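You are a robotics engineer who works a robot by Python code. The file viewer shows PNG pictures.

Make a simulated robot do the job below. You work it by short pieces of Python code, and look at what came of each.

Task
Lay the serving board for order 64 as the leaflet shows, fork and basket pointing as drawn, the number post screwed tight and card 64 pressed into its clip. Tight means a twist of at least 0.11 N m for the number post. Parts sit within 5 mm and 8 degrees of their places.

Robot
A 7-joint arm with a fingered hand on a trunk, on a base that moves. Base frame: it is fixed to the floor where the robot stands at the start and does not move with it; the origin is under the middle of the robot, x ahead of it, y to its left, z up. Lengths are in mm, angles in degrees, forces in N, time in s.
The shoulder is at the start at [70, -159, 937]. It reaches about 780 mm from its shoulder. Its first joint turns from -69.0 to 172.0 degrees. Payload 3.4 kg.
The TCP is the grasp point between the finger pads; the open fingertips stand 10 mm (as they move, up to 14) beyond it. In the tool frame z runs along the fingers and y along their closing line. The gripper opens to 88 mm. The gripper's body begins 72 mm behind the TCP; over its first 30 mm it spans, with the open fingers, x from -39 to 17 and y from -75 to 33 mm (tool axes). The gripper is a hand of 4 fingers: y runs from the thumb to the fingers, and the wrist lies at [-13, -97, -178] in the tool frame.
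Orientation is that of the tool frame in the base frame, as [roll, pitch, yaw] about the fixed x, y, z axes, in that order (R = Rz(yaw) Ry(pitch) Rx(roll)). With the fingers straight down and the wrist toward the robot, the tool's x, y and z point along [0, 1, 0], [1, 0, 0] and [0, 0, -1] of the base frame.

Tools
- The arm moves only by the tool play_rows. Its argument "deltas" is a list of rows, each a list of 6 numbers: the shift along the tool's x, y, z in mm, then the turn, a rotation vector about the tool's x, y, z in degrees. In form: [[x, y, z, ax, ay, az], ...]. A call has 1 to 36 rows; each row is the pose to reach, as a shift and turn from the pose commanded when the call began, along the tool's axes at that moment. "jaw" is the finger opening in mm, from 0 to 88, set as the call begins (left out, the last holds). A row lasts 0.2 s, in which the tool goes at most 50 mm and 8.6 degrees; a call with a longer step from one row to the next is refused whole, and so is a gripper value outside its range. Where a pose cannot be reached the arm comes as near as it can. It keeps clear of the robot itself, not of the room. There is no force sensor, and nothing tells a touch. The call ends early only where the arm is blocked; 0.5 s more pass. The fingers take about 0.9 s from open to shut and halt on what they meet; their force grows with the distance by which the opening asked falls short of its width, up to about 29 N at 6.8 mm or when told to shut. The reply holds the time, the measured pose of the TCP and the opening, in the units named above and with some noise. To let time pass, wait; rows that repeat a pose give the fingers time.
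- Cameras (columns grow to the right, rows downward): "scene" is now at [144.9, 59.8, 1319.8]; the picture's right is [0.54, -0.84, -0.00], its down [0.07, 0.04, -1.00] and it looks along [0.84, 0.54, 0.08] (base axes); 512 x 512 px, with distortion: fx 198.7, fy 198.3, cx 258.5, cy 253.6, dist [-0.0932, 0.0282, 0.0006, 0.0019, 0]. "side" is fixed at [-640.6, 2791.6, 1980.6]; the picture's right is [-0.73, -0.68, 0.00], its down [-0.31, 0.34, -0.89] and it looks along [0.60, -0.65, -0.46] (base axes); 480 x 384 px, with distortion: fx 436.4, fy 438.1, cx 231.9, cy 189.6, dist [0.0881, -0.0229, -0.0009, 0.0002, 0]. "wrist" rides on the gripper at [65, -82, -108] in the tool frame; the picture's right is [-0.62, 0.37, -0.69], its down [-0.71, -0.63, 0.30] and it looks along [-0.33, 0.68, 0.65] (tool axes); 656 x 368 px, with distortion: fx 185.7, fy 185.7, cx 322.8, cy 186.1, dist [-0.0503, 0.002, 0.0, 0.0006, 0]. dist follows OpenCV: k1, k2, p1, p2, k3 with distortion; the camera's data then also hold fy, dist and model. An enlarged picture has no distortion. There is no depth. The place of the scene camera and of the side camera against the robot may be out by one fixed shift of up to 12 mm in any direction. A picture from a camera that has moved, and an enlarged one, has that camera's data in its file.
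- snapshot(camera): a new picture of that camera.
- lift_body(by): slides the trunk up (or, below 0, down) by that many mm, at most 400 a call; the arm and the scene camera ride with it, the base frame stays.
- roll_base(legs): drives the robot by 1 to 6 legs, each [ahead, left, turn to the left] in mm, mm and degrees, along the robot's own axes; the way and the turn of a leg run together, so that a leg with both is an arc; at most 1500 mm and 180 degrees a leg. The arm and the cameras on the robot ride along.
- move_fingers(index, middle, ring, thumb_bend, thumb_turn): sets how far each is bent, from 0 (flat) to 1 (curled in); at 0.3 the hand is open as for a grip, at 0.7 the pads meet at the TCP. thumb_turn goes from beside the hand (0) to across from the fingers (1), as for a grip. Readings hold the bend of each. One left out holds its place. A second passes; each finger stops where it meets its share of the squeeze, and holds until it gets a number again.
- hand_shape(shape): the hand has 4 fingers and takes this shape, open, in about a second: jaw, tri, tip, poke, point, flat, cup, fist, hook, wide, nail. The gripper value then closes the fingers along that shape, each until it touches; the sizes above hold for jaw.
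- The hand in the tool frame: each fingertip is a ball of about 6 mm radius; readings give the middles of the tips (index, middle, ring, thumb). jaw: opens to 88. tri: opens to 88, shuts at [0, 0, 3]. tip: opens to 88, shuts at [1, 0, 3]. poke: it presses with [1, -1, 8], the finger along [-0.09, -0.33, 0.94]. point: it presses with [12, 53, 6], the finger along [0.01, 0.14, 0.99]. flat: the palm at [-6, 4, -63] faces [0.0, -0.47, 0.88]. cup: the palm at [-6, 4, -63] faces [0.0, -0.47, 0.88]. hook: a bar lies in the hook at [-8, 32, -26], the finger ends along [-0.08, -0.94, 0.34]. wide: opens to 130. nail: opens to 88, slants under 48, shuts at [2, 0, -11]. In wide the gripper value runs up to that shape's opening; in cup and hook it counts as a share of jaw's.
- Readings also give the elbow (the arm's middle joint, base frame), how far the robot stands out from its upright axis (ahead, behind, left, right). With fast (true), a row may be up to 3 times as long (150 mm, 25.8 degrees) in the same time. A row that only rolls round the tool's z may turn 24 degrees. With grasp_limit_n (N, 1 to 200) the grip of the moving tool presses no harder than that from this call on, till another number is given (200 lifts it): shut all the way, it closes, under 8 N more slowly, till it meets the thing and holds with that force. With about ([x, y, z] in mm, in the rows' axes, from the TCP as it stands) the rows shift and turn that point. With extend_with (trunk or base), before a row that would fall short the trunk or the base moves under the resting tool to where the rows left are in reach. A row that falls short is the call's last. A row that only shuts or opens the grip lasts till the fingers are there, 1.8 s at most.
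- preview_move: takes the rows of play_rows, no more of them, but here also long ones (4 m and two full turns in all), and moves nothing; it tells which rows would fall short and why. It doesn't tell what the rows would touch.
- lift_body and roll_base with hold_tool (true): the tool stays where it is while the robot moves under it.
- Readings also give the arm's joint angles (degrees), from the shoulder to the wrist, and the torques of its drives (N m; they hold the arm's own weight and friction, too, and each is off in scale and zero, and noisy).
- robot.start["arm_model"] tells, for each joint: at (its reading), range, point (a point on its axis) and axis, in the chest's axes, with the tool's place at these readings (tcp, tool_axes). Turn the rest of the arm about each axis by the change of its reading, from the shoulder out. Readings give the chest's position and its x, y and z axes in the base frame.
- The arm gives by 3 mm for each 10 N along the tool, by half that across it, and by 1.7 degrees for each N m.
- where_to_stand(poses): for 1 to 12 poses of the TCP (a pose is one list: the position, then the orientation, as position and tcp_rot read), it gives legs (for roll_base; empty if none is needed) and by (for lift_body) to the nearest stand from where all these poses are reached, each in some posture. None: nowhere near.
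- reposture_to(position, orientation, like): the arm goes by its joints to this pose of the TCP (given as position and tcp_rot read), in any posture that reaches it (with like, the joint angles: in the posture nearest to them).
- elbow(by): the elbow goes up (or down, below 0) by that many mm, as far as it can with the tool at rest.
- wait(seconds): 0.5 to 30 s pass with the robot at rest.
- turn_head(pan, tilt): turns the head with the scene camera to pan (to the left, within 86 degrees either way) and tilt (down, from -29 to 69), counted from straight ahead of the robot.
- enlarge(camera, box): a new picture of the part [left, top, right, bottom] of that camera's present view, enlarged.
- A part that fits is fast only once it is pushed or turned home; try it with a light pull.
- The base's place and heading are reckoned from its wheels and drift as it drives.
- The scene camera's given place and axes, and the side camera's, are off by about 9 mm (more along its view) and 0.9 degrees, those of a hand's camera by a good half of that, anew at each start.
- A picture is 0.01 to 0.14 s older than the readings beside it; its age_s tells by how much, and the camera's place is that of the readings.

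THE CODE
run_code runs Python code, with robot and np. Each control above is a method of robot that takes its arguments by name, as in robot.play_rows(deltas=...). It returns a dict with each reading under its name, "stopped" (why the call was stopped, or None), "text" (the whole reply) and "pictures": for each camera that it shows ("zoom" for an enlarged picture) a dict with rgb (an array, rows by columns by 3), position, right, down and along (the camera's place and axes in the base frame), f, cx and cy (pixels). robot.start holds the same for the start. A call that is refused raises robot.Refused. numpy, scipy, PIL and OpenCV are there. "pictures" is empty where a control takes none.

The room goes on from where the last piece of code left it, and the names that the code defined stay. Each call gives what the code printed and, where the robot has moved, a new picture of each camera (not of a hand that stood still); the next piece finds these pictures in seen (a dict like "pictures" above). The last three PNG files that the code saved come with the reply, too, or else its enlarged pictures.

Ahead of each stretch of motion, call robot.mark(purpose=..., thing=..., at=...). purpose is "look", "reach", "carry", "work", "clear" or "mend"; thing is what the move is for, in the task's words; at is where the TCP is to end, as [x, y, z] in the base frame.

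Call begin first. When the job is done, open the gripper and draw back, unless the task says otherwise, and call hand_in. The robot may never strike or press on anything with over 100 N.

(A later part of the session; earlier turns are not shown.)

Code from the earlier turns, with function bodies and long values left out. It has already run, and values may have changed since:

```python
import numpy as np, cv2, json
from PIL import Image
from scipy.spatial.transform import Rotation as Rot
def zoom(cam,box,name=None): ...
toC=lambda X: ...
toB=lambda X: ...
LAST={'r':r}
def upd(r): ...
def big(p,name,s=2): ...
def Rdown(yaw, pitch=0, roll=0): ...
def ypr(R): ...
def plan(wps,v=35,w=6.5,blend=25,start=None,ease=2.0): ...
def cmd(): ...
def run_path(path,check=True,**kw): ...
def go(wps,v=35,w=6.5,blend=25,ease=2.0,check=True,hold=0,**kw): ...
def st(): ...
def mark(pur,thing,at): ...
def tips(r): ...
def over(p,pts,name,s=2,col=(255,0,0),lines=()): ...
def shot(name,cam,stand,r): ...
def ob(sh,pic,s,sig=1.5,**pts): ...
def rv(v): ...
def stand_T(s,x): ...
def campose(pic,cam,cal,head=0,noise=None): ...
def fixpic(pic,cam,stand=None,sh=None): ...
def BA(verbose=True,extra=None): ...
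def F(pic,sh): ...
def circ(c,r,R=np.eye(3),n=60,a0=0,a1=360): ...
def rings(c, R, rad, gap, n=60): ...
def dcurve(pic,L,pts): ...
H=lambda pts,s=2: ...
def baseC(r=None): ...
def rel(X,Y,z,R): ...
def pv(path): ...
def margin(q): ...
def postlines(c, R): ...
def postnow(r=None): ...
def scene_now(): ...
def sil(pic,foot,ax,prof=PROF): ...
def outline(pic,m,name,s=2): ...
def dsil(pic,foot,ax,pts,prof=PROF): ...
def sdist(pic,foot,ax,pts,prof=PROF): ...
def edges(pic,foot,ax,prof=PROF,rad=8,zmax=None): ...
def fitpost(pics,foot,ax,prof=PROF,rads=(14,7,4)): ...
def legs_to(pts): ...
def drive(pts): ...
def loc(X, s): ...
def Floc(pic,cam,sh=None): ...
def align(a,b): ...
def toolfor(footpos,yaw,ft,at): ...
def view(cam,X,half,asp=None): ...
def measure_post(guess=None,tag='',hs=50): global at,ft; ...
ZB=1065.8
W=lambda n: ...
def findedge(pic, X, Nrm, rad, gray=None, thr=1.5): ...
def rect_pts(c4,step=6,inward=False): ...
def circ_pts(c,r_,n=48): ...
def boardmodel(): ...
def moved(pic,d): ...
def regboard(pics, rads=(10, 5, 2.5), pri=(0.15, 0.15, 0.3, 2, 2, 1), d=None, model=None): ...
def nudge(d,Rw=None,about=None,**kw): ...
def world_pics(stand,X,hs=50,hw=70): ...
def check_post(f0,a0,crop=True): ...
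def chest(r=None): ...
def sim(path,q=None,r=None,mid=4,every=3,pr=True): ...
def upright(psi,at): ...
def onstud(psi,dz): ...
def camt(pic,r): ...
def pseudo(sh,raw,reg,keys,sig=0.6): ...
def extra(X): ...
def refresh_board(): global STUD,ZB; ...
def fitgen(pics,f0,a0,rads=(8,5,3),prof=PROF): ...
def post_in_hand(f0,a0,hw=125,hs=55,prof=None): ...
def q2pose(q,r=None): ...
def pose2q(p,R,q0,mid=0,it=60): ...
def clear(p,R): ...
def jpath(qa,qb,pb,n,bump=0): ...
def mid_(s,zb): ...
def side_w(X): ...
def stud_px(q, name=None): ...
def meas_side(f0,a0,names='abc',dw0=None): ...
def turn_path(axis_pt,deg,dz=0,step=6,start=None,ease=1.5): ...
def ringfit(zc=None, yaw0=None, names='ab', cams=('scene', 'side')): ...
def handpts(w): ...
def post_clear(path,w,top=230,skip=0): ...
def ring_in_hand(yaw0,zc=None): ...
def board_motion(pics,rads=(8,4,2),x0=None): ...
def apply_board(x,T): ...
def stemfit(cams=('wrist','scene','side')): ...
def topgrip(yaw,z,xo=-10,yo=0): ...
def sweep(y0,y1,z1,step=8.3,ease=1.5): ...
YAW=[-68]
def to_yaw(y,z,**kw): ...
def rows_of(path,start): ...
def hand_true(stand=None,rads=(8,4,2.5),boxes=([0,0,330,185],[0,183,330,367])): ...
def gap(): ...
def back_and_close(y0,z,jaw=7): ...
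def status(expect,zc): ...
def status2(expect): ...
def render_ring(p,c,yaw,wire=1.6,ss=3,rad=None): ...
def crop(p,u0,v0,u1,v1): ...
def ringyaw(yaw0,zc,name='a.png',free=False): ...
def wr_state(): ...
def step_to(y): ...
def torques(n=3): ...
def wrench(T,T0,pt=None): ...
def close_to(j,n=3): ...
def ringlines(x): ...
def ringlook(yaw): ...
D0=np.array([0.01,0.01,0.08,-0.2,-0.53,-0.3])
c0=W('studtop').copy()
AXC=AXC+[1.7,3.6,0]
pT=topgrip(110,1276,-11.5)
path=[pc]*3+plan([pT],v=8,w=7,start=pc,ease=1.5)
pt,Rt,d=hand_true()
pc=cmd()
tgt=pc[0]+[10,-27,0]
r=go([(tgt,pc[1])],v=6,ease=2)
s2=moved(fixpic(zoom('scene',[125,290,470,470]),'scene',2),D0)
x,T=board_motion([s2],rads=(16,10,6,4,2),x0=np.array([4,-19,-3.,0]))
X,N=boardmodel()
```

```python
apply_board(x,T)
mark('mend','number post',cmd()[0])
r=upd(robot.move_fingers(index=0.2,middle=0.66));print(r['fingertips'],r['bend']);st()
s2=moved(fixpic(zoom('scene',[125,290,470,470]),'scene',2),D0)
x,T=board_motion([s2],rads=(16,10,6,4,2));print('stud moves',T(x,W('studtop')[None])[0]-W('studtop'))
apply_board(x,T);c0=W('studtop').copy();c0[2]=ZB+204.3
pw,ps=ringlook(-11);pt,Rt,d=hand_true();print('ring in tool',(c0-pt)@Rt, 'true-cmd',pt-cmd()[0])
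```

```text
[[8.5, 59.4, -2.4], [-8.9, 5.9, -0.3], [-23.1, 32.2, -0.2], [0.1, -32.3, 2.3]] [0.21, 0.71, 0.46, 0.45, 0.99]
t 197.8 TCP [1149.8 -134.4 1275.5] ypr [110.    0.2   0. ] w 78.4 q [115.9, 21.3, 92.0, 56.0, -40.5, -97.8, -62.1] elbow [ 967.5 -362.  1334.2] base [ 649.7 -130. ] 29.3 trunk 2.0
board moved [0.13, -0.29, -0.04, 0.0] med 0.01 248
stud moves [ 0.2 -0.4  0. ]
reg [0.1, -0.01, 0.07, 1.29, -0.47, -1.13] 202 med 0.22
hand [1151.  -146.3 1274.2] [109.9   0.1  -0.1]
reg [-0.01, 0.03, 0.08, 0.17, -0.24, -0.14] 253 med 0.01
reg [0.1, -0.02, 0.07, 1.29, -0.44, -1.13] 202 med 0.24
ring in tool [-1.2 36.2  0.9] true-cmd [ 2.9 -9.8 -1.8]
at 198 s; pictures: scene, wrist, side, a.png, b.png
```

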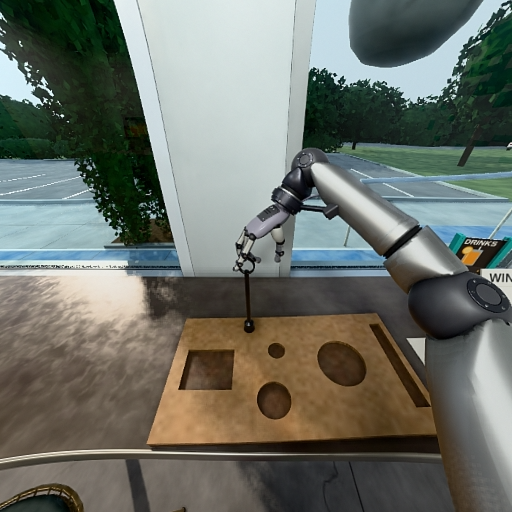

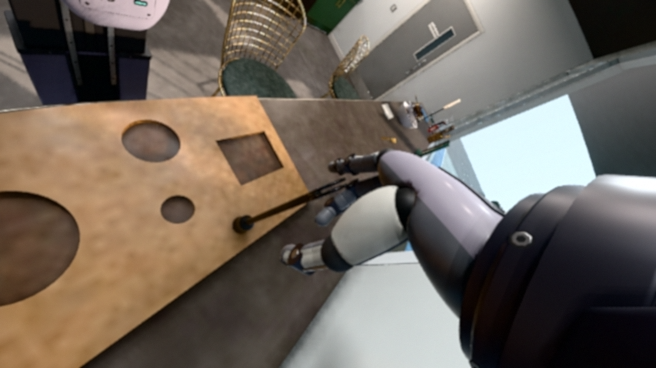

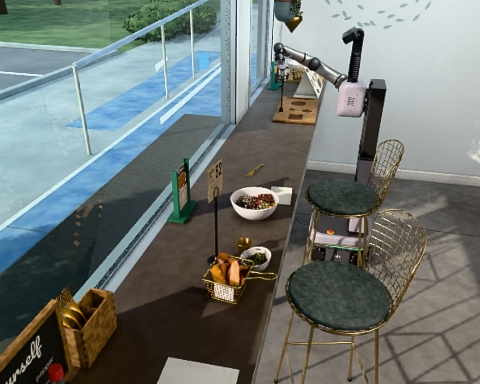

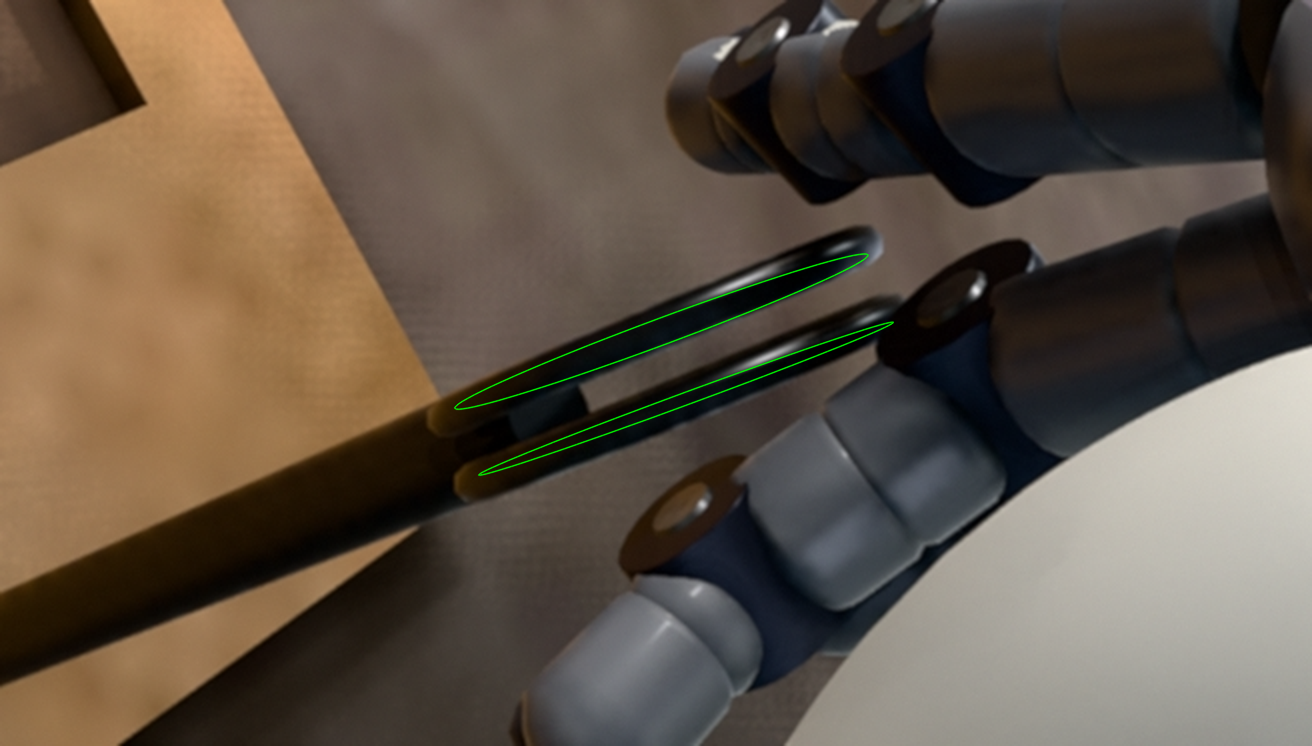

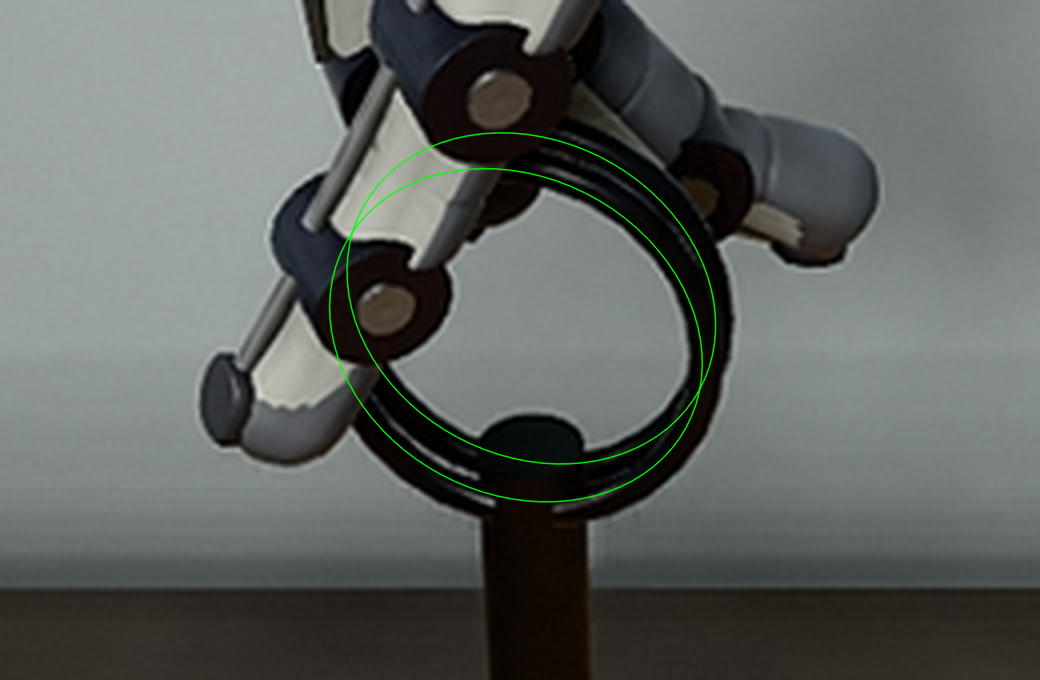

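```python
OFF=pt-cmd()[0];AXC=np.r_[(c0-OFF)[:2],1080]
pc=cmd();pT=topgrip(112,1276,-11.5);mark('reach','number post',pT[0])
up=pc[0]+[0,0,32]-1.5*pc[1][:,0]
r=go([(up,pc[1])],v=16,ease=1.5)
r=go([(pT[0]+[0,0,32],pT[1]),pT],v=14,blend=10,ease=1.5,jaw=60);YAW[0]=112
print(r['fingertips'],r['bend'])
TQ0=torques(3)
pw,ps=ringlook(-10.5);pt,Rt,d=hand_true();print('ring in tool',(c0-pt)@Rt, 'true-cmd',pt-cmd()[0])
```

```text
t 199.2 TCP [1151.7 -135.5 1306.7] ypr [110.    0.2   0. ] w 80.2 q [119.0, 16.7, 92.0, 46.4, -39.3, -103.1, -63.4] elbow [ 963.8 -338.8 1352. ] base [ 649.7 -130. ] 29.3 trunk 2.0
t 201.2 TCP [1127.5 -105.  1275.2] ypr [111.9   0.2   0.1] w 59.6 q [116.2, 20.6, 93.1, 61.6, -39.8, -94.7, -58.6] elbow [ 964.9 -360.9 1337.3] base [ 649.7 -130. ] 29.3 trunk 2.0
[[4.7, 36.5, 3.9], [-8.6, 35.8, 3.2], [-23.5, 35.8, 0.1], [-0.1, -35.7, 3.0]] [0.43, 0.43, 0.43, 0.43, 0.99]
torques [11.47, -0.02, 7.19, -1.23, 0.353, 0.262, 0.062] q7 [0.06, 0.06, 0.06, 0.07]
reg [0.2, 0.01, 0.13, -0.03, -0.49, -1.87] 194 med 0.21
hand [1128.5 -116.4 1274.7] [111.9   0.1  -0.1]
reg [0.0, 0.02, 0.08, 0.1, -0.37, -0.21] 253 med 0.01
reg [0.19, 0.01, 0.14, -0.03, -0.4, -1.87] 194 med 0.21
ring in tool [-12.2  -0.    1.4] true-cmd [  2.3 -10.   -1.3]
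at 203 s; pictures: scene, wrist, side, a.png, b.png
```

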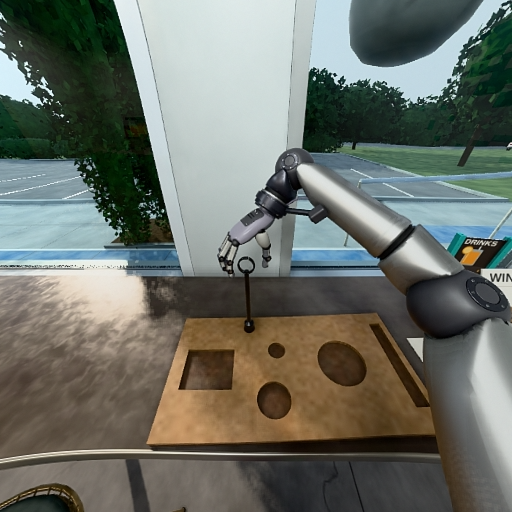

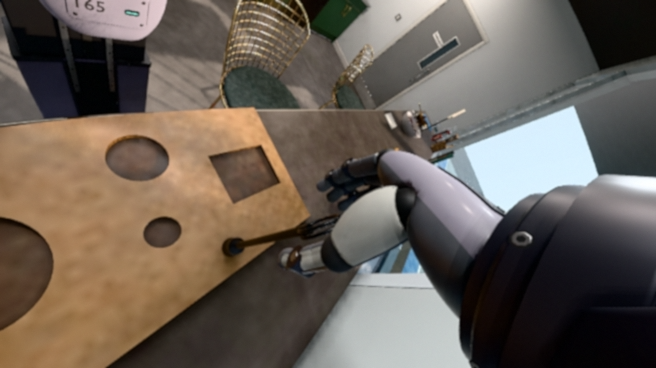

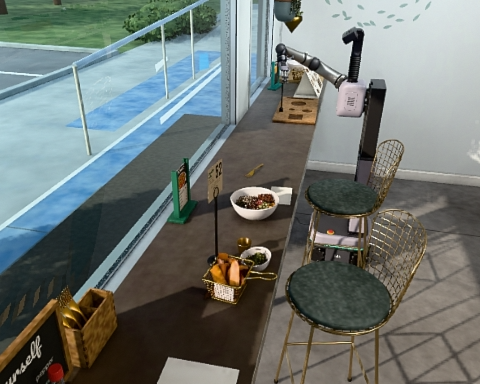

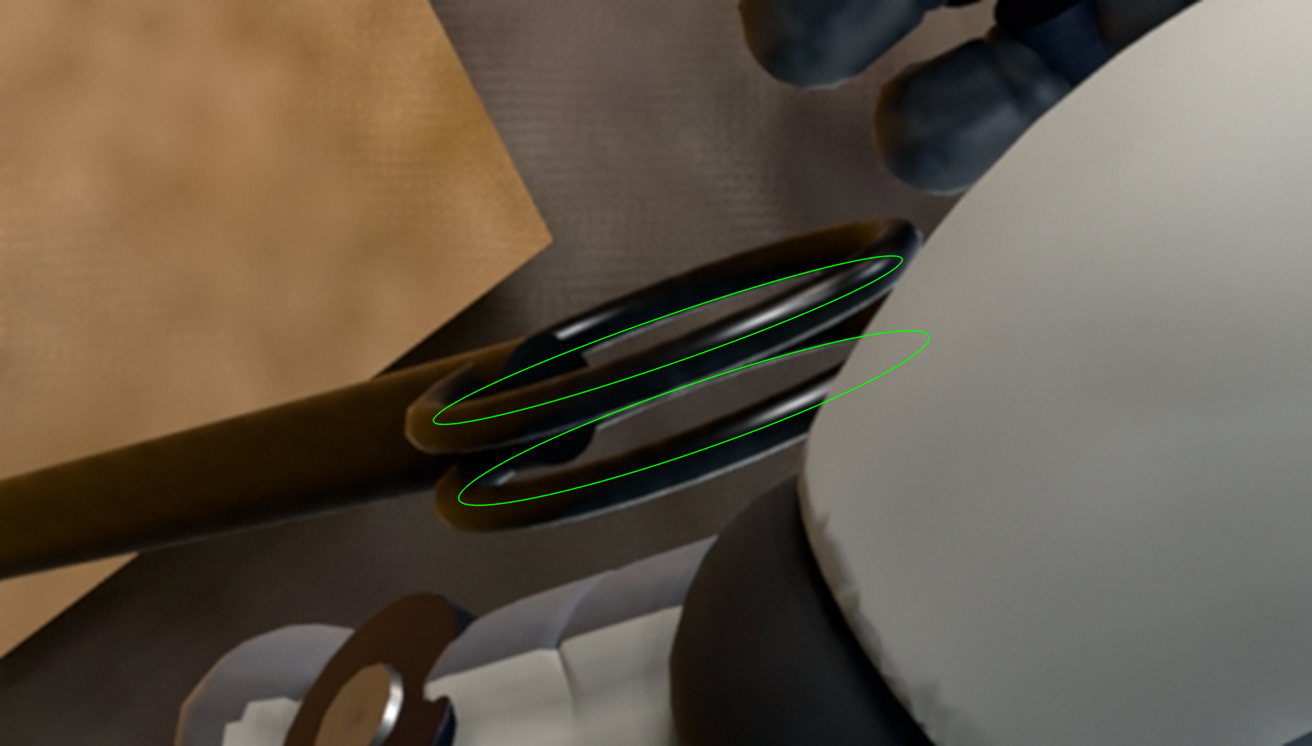

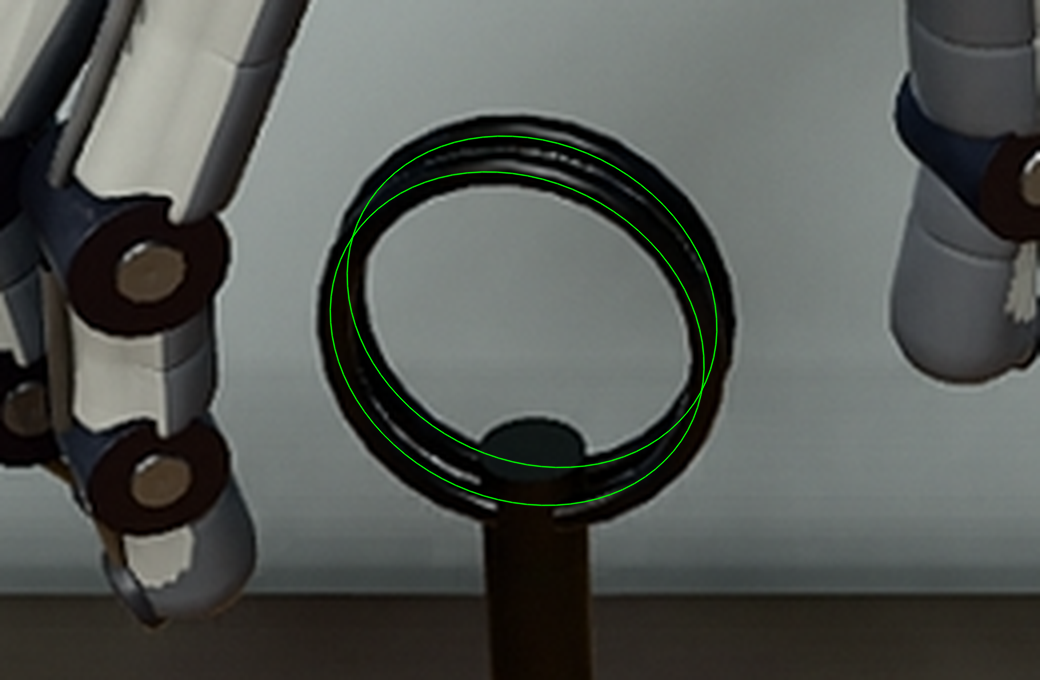

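```python
AXC[:2]+=-0.6*Rdown(112)[:2,0]
pT=topgrip(116,1276,-11.5);mark('work','number post',pT[0])
r=go([pT],ease=1);YAW[0]=116
TQ0=torques(2)
pw0,ps0=ringlook(-7);Image.open('a.png').save('c.png')
r=upd(robot.move_fingers(ring=0.6,thumb_bend=0.585));print(r['fingertips'],r['bend']);st()
T1=torques(2);wrench(T1,TQ0,[-11.5,0,1.5])
pw,ps=ringlook(-7)
```

```text
t 203.4 TCP [1127.8 -104.8 1275.4] ypr [116.    0.    0.1] w 59.6 q [115.7, 18.8, 93.5, 58.5, -39.1, -97.7, -62.6] elbow [ 971.7 -354.4 1333.5] base [ 649.7 -130. ] 29.3 trunk 2.0
torques [11.567, -0.273, 7.123, -1.233, 0.393, 0.197, 0.067] q7 [0.05, 0.08, 0.07]
reg [0.04, -0.0, 0.08, -0.35, 0.38, -1.0] 199 med 0.19
hand [1130.1 -116.8 1274.4] [115.9  -0.    0. ]
reg [-0.0, 0.02, 0.07, 0.08, -0.34, -0.21] 252 med 0.01
[[4.7, 36.5, 3.9], [-8.6, 35.8, 3.2], [-22.6, 16.6, 0.0], [2.1, -21.6, 3.8]] [0.43, 0.43, 0.6, 0.53, 0.99]
t 205.7 TCP [1127.7 -104.2 1275.7] ypr [116.1   0.1   0.1] w 41.7 q [115.7, 18.7, 93.5, 58.3, -39.1, -97.8, -62.7] elbow [ 967.8 -348.2 1336.3] base [ 649.7 -130. ] 29.3 trunk 2.0
torques [11.59, 0.623, 6.69, -1.373, 0.203, 0.003, 0.073] q7 [0.07, 0.07, 0.08]
force [ 0.5 -1.4  0.3] torque [-0.001, -0.006, -0.003] sd [0.44, 0.4, 0.55, 0.05, 0.06, 0.04]
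reg [0.04, -0.0, 0.08, -0.42, 0.37, -1.03] 199 med 0.22
hand [1130.1 -116.3 1274.6] [115.9  -0.    0. ]
reg [-0.02, 0.03, 0.08, 0.17, -0.29, -0.11] 252 med 0.01
at 207 s; pictures: scene, wrist, side, c.png, a.png, b.png
```

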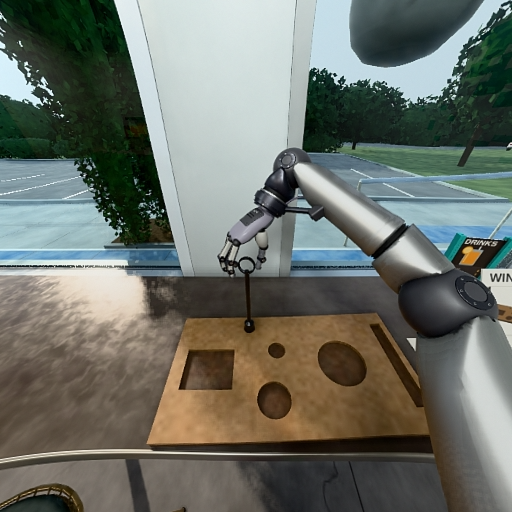

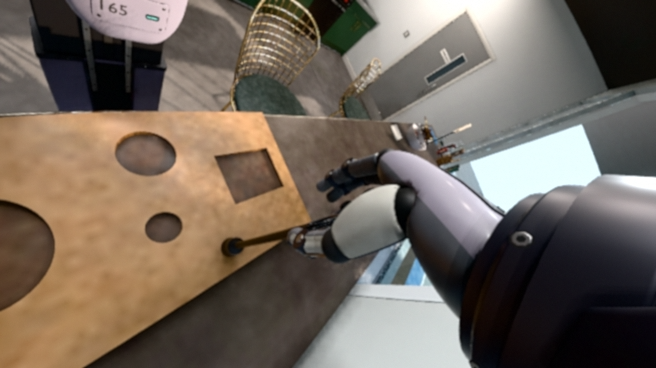

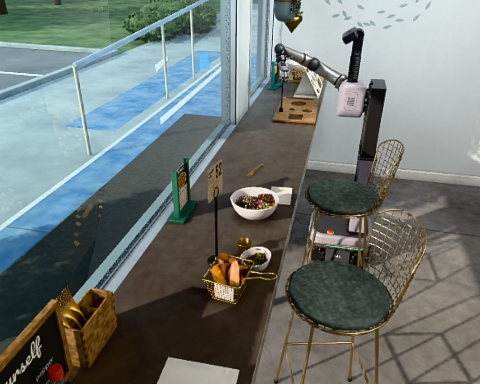

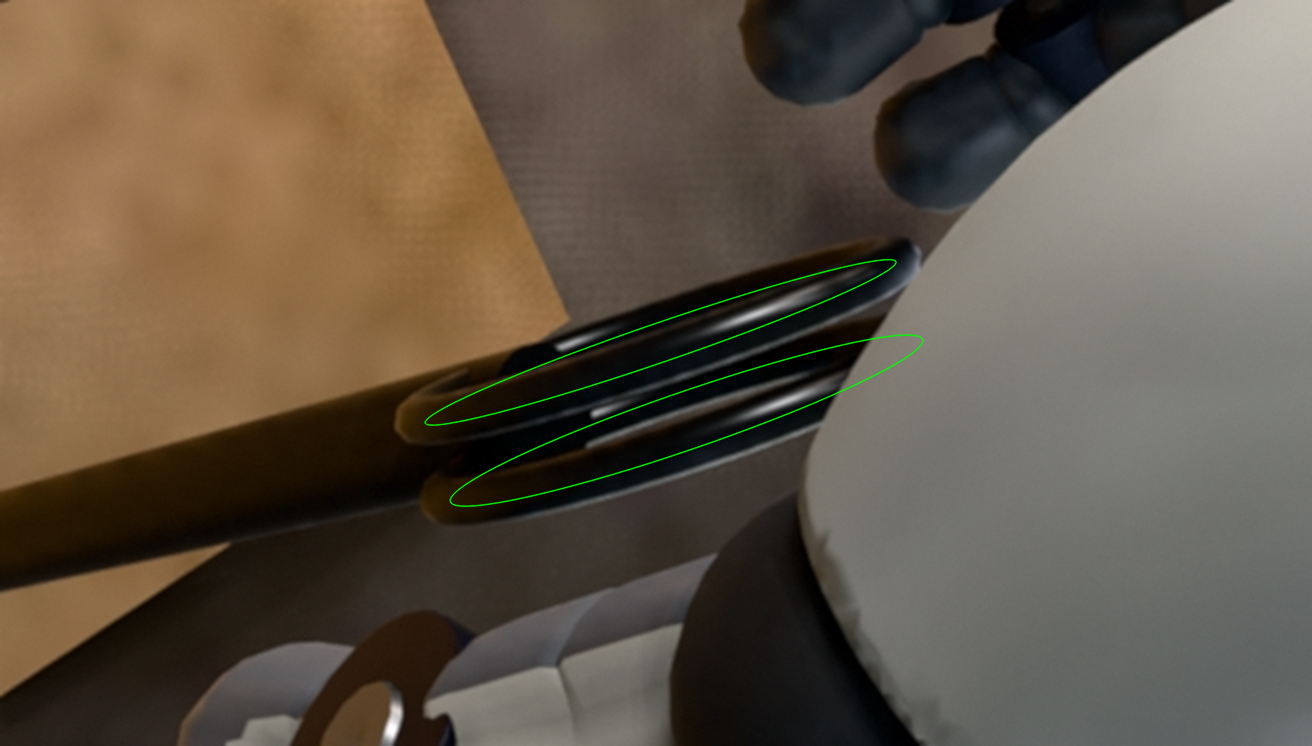

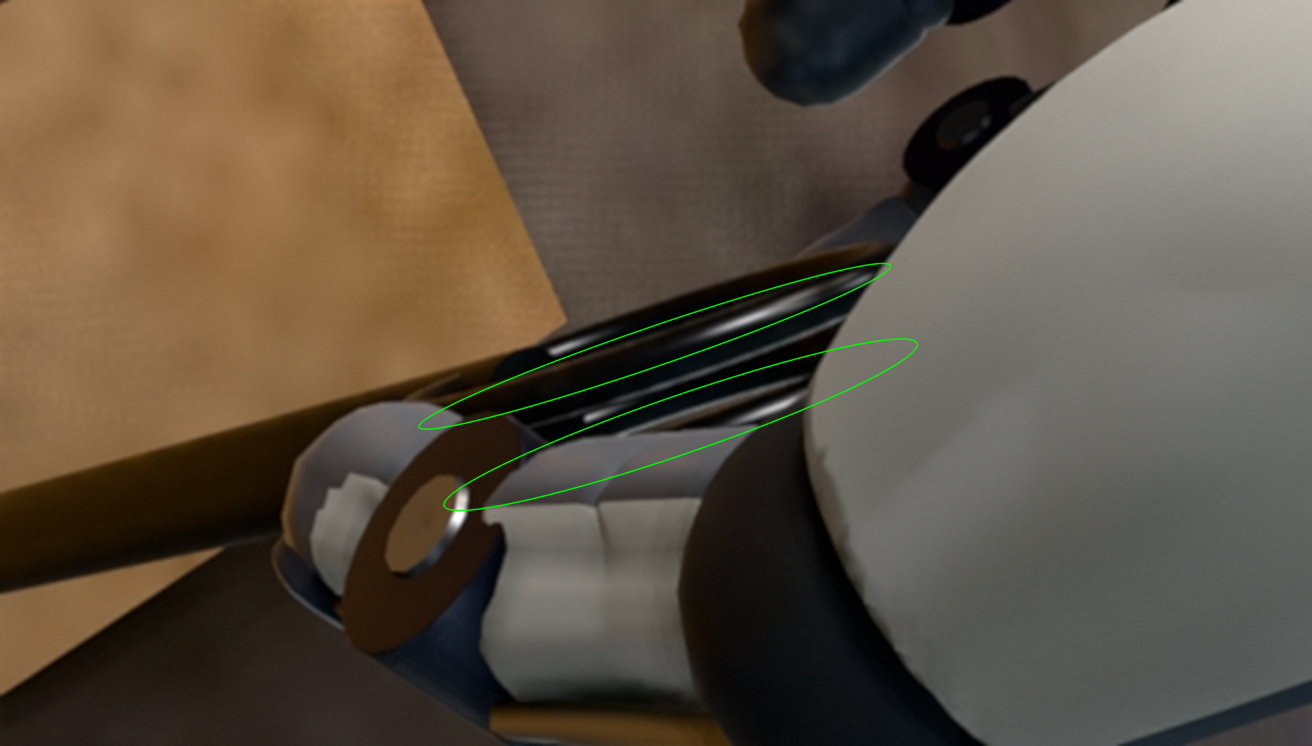

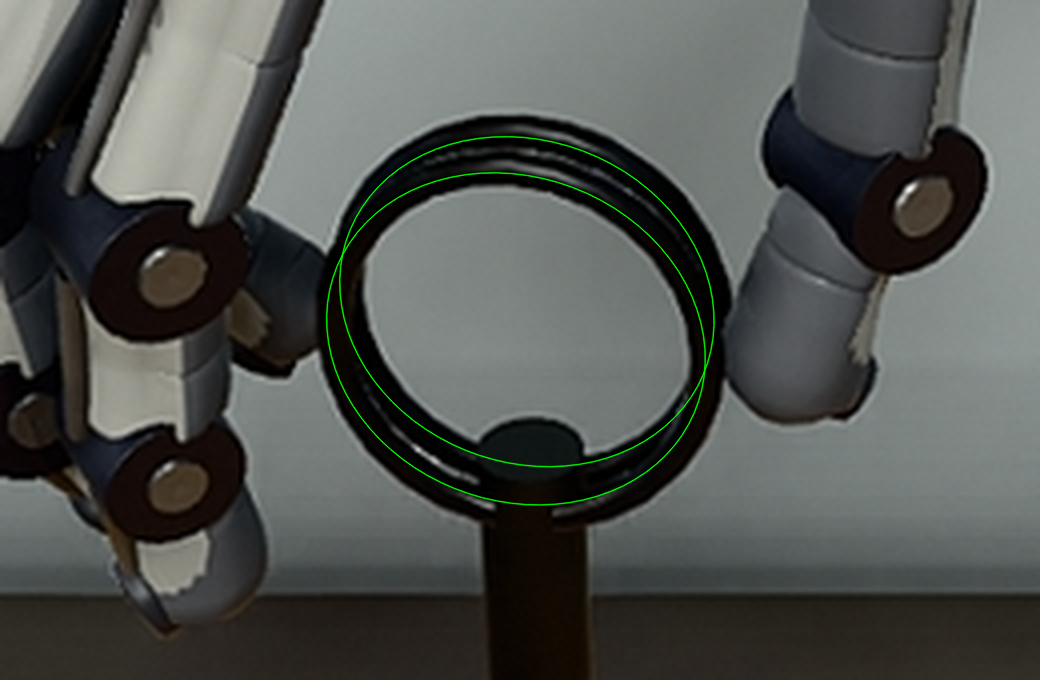

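```python
r=upd(robot.move_fingers(ring=0.66,thumb_bend=0.58));print(r['fingertips'],r['bend']);st()
T1=torques(2);wrench(T1,TQ0,[-11.5,0,1.5])
pw,ps=ringlook(-7)
```

```text
[[4.7, 36.5, 3.9], [-8.6, 35.8, 3.2], [-23.6, 15.3, 2.5], [1.8, -21.4, 2.7]] [0.43, 0.43, 0.61, 0.55, 1.0]
t 207.7 TCP [1128.1 -102.7 1274.9] ypr [116.2   0.1   0. ] w 42.9 q [115.7, 18.6, 93.5, 58.3, -39.1, -97.9, -62.7] elbow [ 967.8 -348.2 1336.3] base [ 649.7 -130. ] 29.3 trunk 2.0
torques [11.48, 1.883, 6.23, -1.673, -0.137, -0.06, 0.083] q7 [0.08, 0.09, 0.08]
force [ 0.2 -3.1  0.6] torque [-0.002, -0.017, 0.032] sd [0.44, 0.4, 0.55, 0.05, 0.06, 0.04]
reg [0.4, -0.05, 0.06, 0.65, -1.83, -1.75] 198 med 0.23
hand [1128.3 -115.7 1274.8] [116.1  -0.1  -0.2]
reg [0.0, 0.03, 0.09, 0.21, -0.47, -0.13] 252 med 0.02
at 209 s; pictures: scene, wrist, side, a.png, b.png
```

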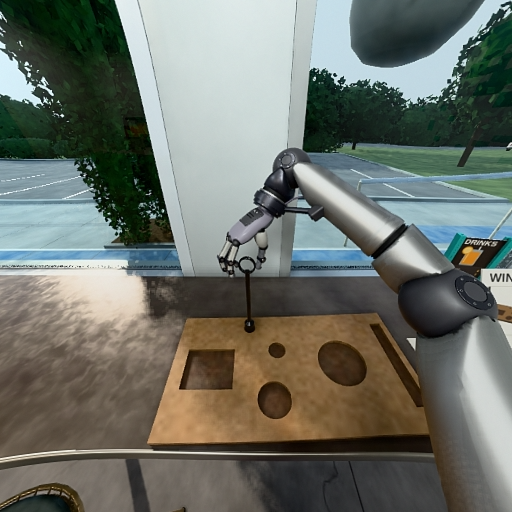

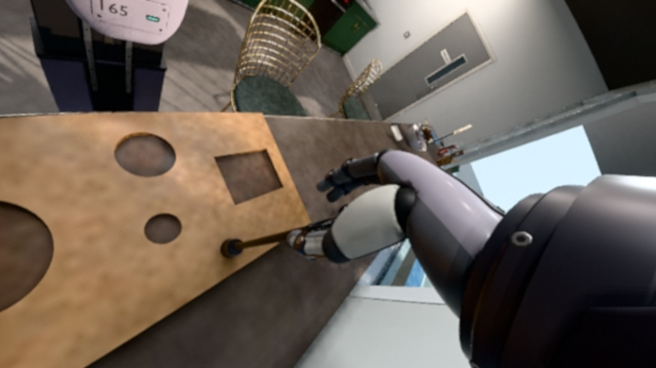

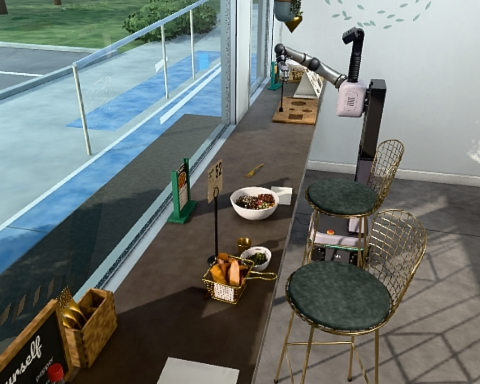

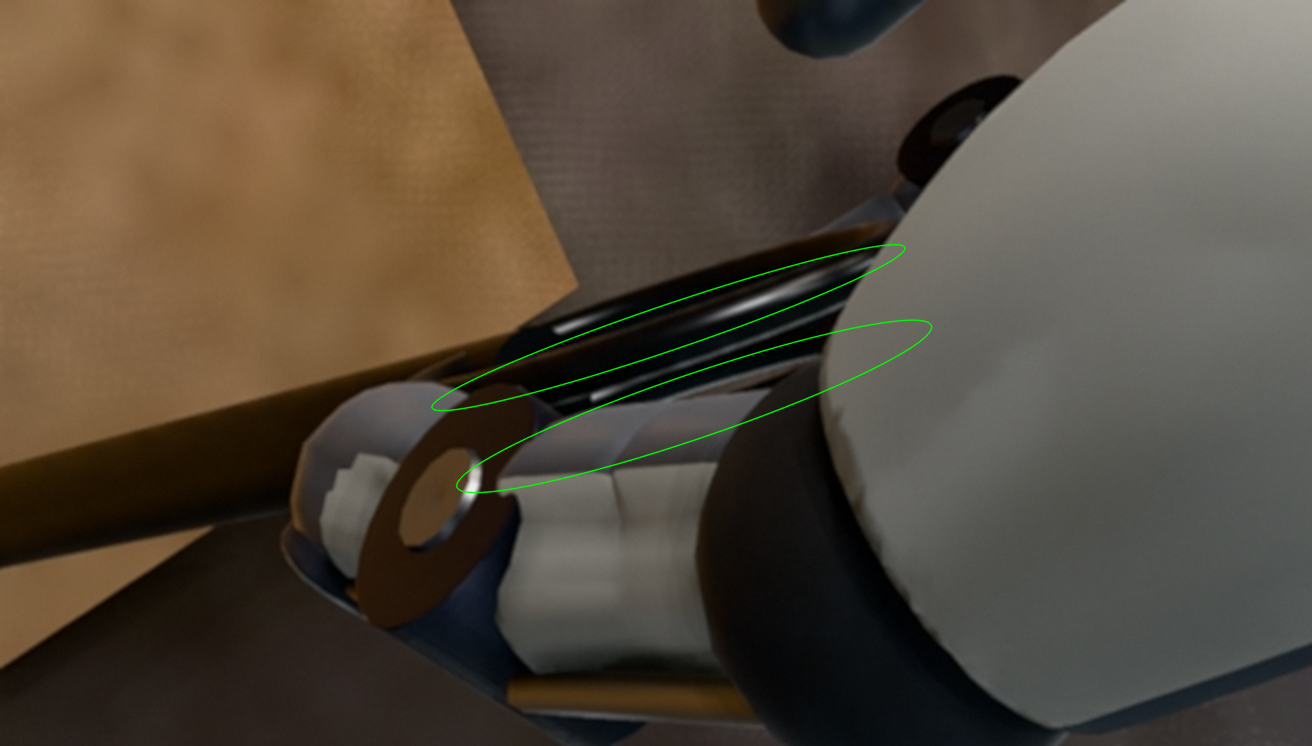

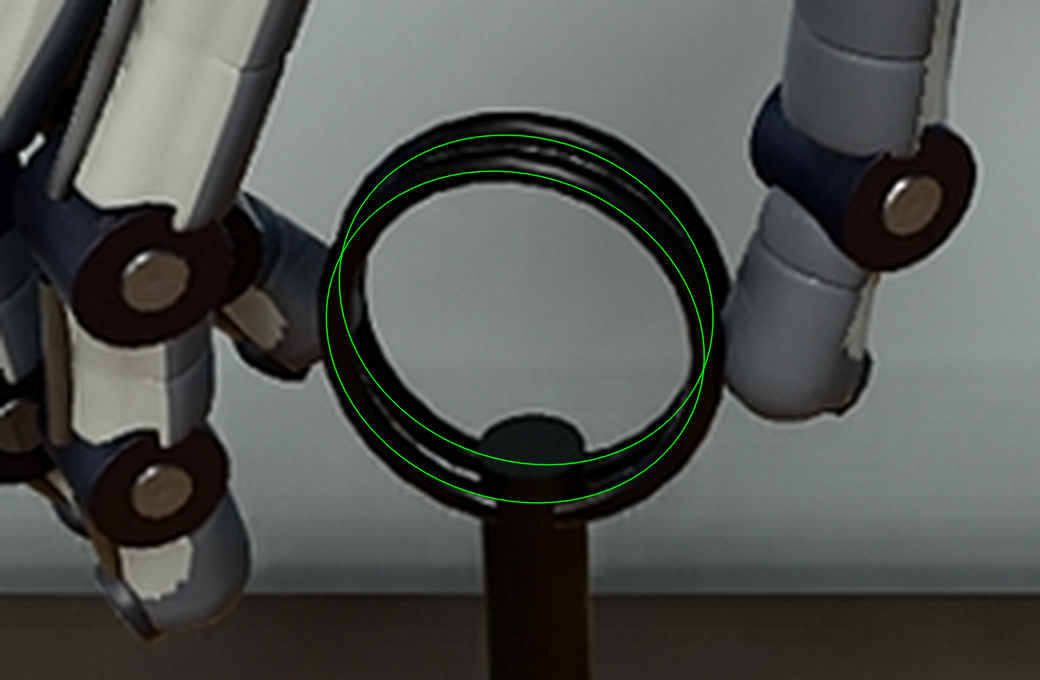

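```python
r=upd(robot.move_fingers(thumb_bend=0.62));print(r['fingertips'],r['bend']);st()
wrench(np.array(r['joint torques']),TQ0,[-11.5,0,1.5])
pT=topgrip(110,1276,-11.5);mark('work','number post',pT[0])
r=run_path([topgrip(y,1276,-11.5) for y in(115,113,111,110)]);YAW[0]=110;print(r['fingertips'],r['bend']);st()
T1=torques(2);wrench(T1,TQ0,[-11.5,0,1.5])
pw,ps=ringlook(-7)
```

```text
[[4.7, 36.5, 3.9], [-8.6, 35.8, 3.2], [-23.0, 15.7, 2.6], [1.9, -19.2, 2.7]] [0.43, 0.43, 0.6, 0.58, 1.0]
t 209.6 TCP [1128.4 -104.6 1274.7] ypr [116.2   0.1   0. ] w 39.6 q [115.7, 18.7, 93.5, 58.3, -39.1, -97.9, -62.8] elbow [ 968.3 -346.6 1334.6] base [ 649.7 -130. ] 29.3 trunk 2.0
force [-0.1 -1.9  0.2] torque [-0.01, -0.018, 0.063] sd [0.44, 0.4, 0.55, 0.05, 0.06, 0.04]
[[4.7, 36.5, 3.9], [-8.6, 35.8, 3.2], [-22.8, 12.5, 1.4], [1.9, -19.2, 2.7]] [0.43, 0.43, 0.62, 0.58, 1.0]
t 211.0 TCP [1129.6 -104.2 1274. ] ypr [110.3  -0.1   0.3] w 39.5 q [116.6, 20.9, 92.4, 62.0, -39.5, -93.6, -57.4] elbow [ 965.4 -357.4 1339.1] base [ 649.7 -130. ] 29.3 trunk 2.0
torques [11.92, -0.737, 7.867, -0.757, 0.847, -0.147, 0.127] q7 [0.14, 0.13, 0.11]
force [ 2.6  0.7 -0.9] torque [0.0, 0.004, -0.027] sd [0.43, 0.4, 0.54, 0.05, 0.06, 0.04]
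reg [0.24, -0.02, 0.14, 0.21, 0.68, -1.9] 193 med 0.21
hand [1131.2 -116.8 1273.9] [110.   -0.2   0. ]
reg [-0.01, 0.03, 0.08, 0.2, -0.28, -0.11] 252 med 0.01
at 212 s; pictures: scene, wrist, side, a.png, b.png
```

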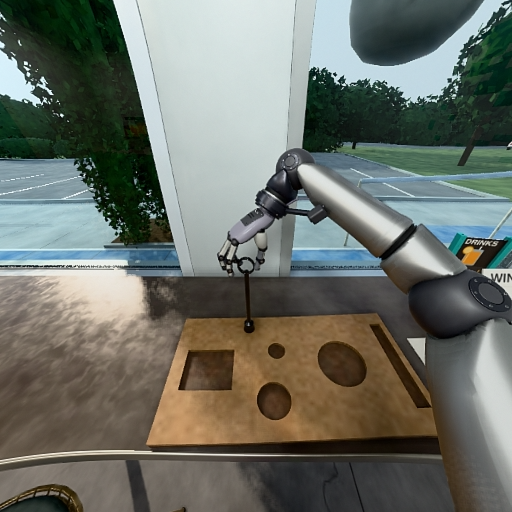

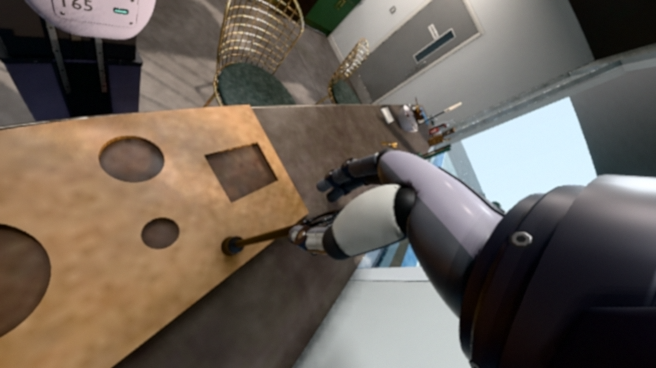

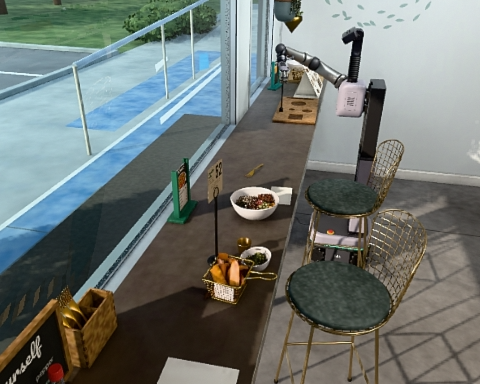

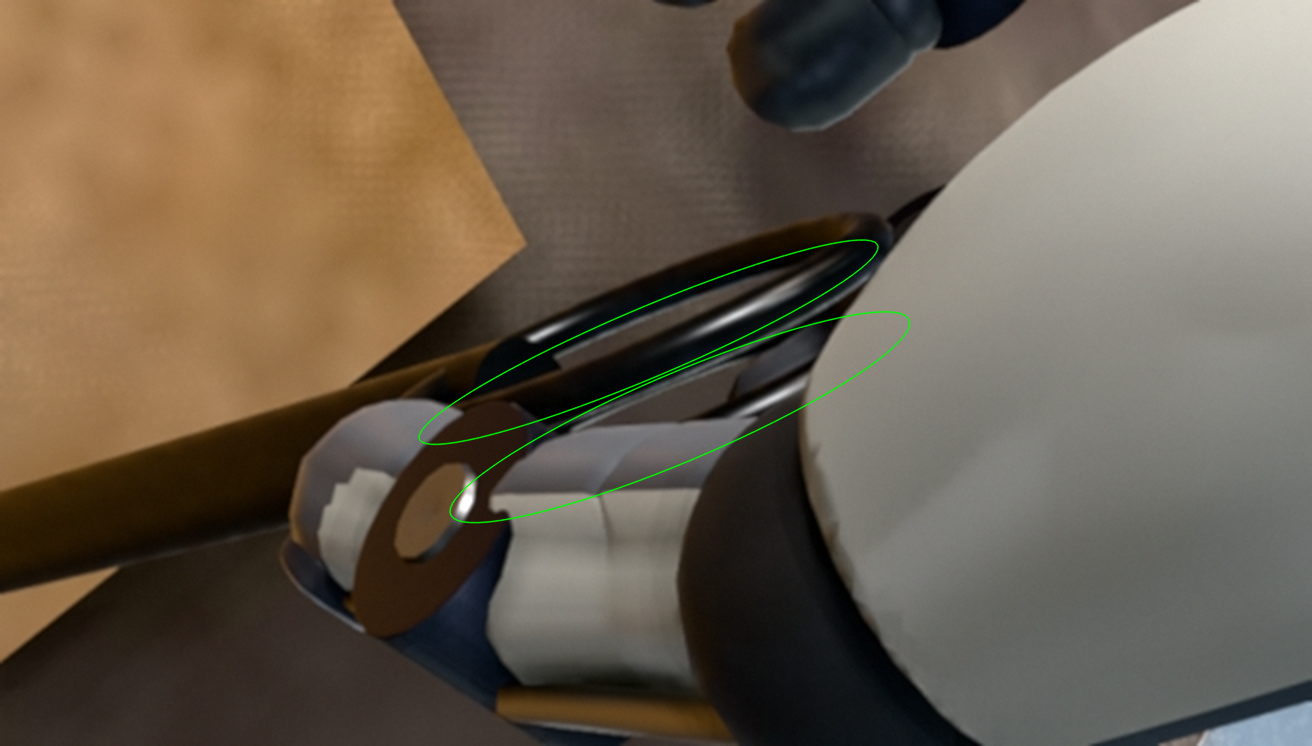

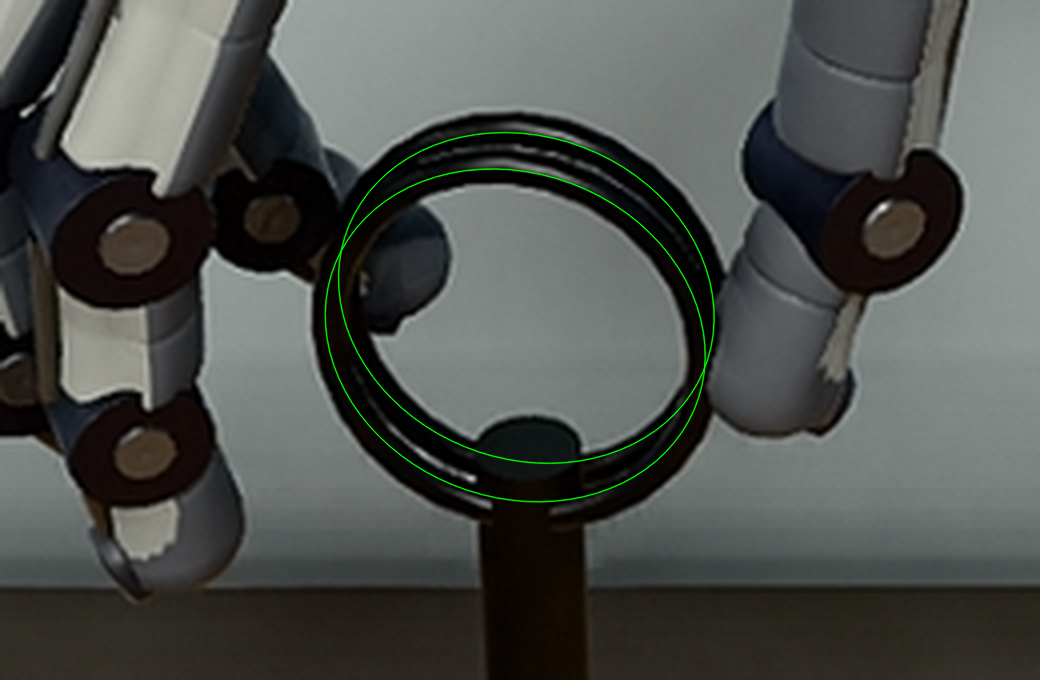

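```python
print(robot.start['arm_model'] if False else [ (j['range']) for j in robot.start['arm_model']['joints']] if 'joints' in robot.start['arm_model'] else robot.start['arm_model'])
def Rside(psi):
    z=np.array([np.cos(np.radians(psi)),np.sin(np.radians(psi)),0]);x=np.array([0,0,1.]);return np.stack([x,np.cross(z,x),z],1)
def sidegrip(psi,z=1215,dz=1.5,back=0):
    R=Rside(psi);return np.r_[AXC[:2],z]-R@np.array([0,0,dz+back]),R
pc=cmd()
from scipy.spatial.transform import Slerp
def mixR(A,B,s): return Slerp([0,1],Rot.from_matrix(np.array([A,B])))(s).as_matrix()
psi=105;pT=sidegrip(psi)
print(np.degrees(Rot.from_matrix(pT[1]@pc[1].T).magnitude()))
wps=[(pc[0]+[0,0,36],pc[1]),(np.r_[AXC[:2]+[5,-45],1312],mixR(pc[1],pT[1],.3)),(np.r_[AXC[:2]+[12,-62],1262],mixR(pc[1],pT[1],.7)),(sidegrip(psi,back=40)[0],pT[1]),pT]
path=[pc]*2+plan(wps,v=22,w=8,blend=20,start=pc)
print(len(path),pv(path));o=sim(path)
o2=sim([sidegrip(p) for p in np.arange(psi,30,-8)],q=o[-1][0])
print(toC(LAST['r']['chest position']))
```

```text
{'at': [164.94, 0.44, 48.14, 29.81, -37.82, -105.87, 22.18], 'range': [[-66.0, 170.0], [-23.0, 147.0], [-147.0, 147.0], [2.0, 144.0], [-164.0, 164.0], [-115.0, 115.0], [-172.0, 172.0]], 'point': [[69.8, -91.6, 0.3], [69.8, -158.2, 0.4], [91.6, -158.8, 81.4], [160.9, -139.0, 265.7], [199.7, -123.5, 354.1], [308.3, -51.1, 504.0], [341.4, -51.1, 460.1]], 'axis': [[0.0, -1.0, 0.0006], [0.9657, -0.0002, -0.2597], [0.2597, -0.0072, 0.9657], [-0.7179, 0.6674, 0.198], [0.5464, 0.364, 0.7543], [0.3027, -0.9256, 0.2274], [0.6017, 0.0005, -0.7987]], 'slides': [False, False, False, False, False, False, False], 'tcp': [405.2, -38.4, 326.2], 'tool_axes': [[-0.0012, 1.0, -0.0003], [1.0, 0.0012, -0.0001], [-0.0001, -0.0003, -1.0]]}
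122.92753381654477
23 every row is in reach
0 [117.  22.  92.  64. -39. -93. -57.] 0.0 el [ 965. -366. 1339.] wr [1172. -192. 1454.]
3 [120.  20.  90.  59. -36. -95. -58.] 0.0 el [ 961. -356. 1352.] wr [1172. -193. 1475.]
6 [118.  23.  89.  53. -27. -96. -49.] 0.0 el [ 962. -369. 1342.] wr [1199. -244. 1464.]
9 [114.  31.  87.  58. -19. -88. -36.] 0.0 el [ 958. -409. 1316.] wr [1213. -304. 1417.]
12 [108.  43.  86.  72. -11. -72. -24.] 0.0 el [ 939. -458. 1283.] wr [1200. -341. 1348.]
15 [103.  54.  83.  87.  -4. -54. -15.] 0.0 el [ 909. -497. 1255.] wr [1169. -362. 1282.]
18 [ 97.  62.  82. 103.   5. -32. -10.] 0.0 el [ 883. -520. 1231.] wr [1121. -348. 1221.]
21 [ 92.  60.  85. 112.  11. -17. -12.] 0.0 el [ 889. -517. 1219.] wr [1092. -305. 1202.]
22 [ 92.  60.  85. 112.  11. -16. -12.] 0.0 el [ 891. -515. 1219.] wr [1090. -300. 1202.]
0 [ 92.  60.  85. 112.  11. -16. -12.] 0.0 el [ 891. -515. 1219.] wr [1090. -300. 1202.]
3 [ 73.  62. 106. 131.   7.  24. -14.] 0.0 el [ 876. -522. 1176.] wr [1014. -264. 1202.]
6 [ 71.  51. 105. 140.  -3.  67. -10.] 0.0 el [ 916. -487. 1158.] wr [ 959. -199. 1202.]
9 [ 73.  30. 101. 135. -12. 107. -12.] 0.0 el [ 971. -404. 1146.] wr [ 934. -118. 1202.]
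[ 654.  -130.6 1214.7]
at 212 s; pictures: scene, wrist, side
```

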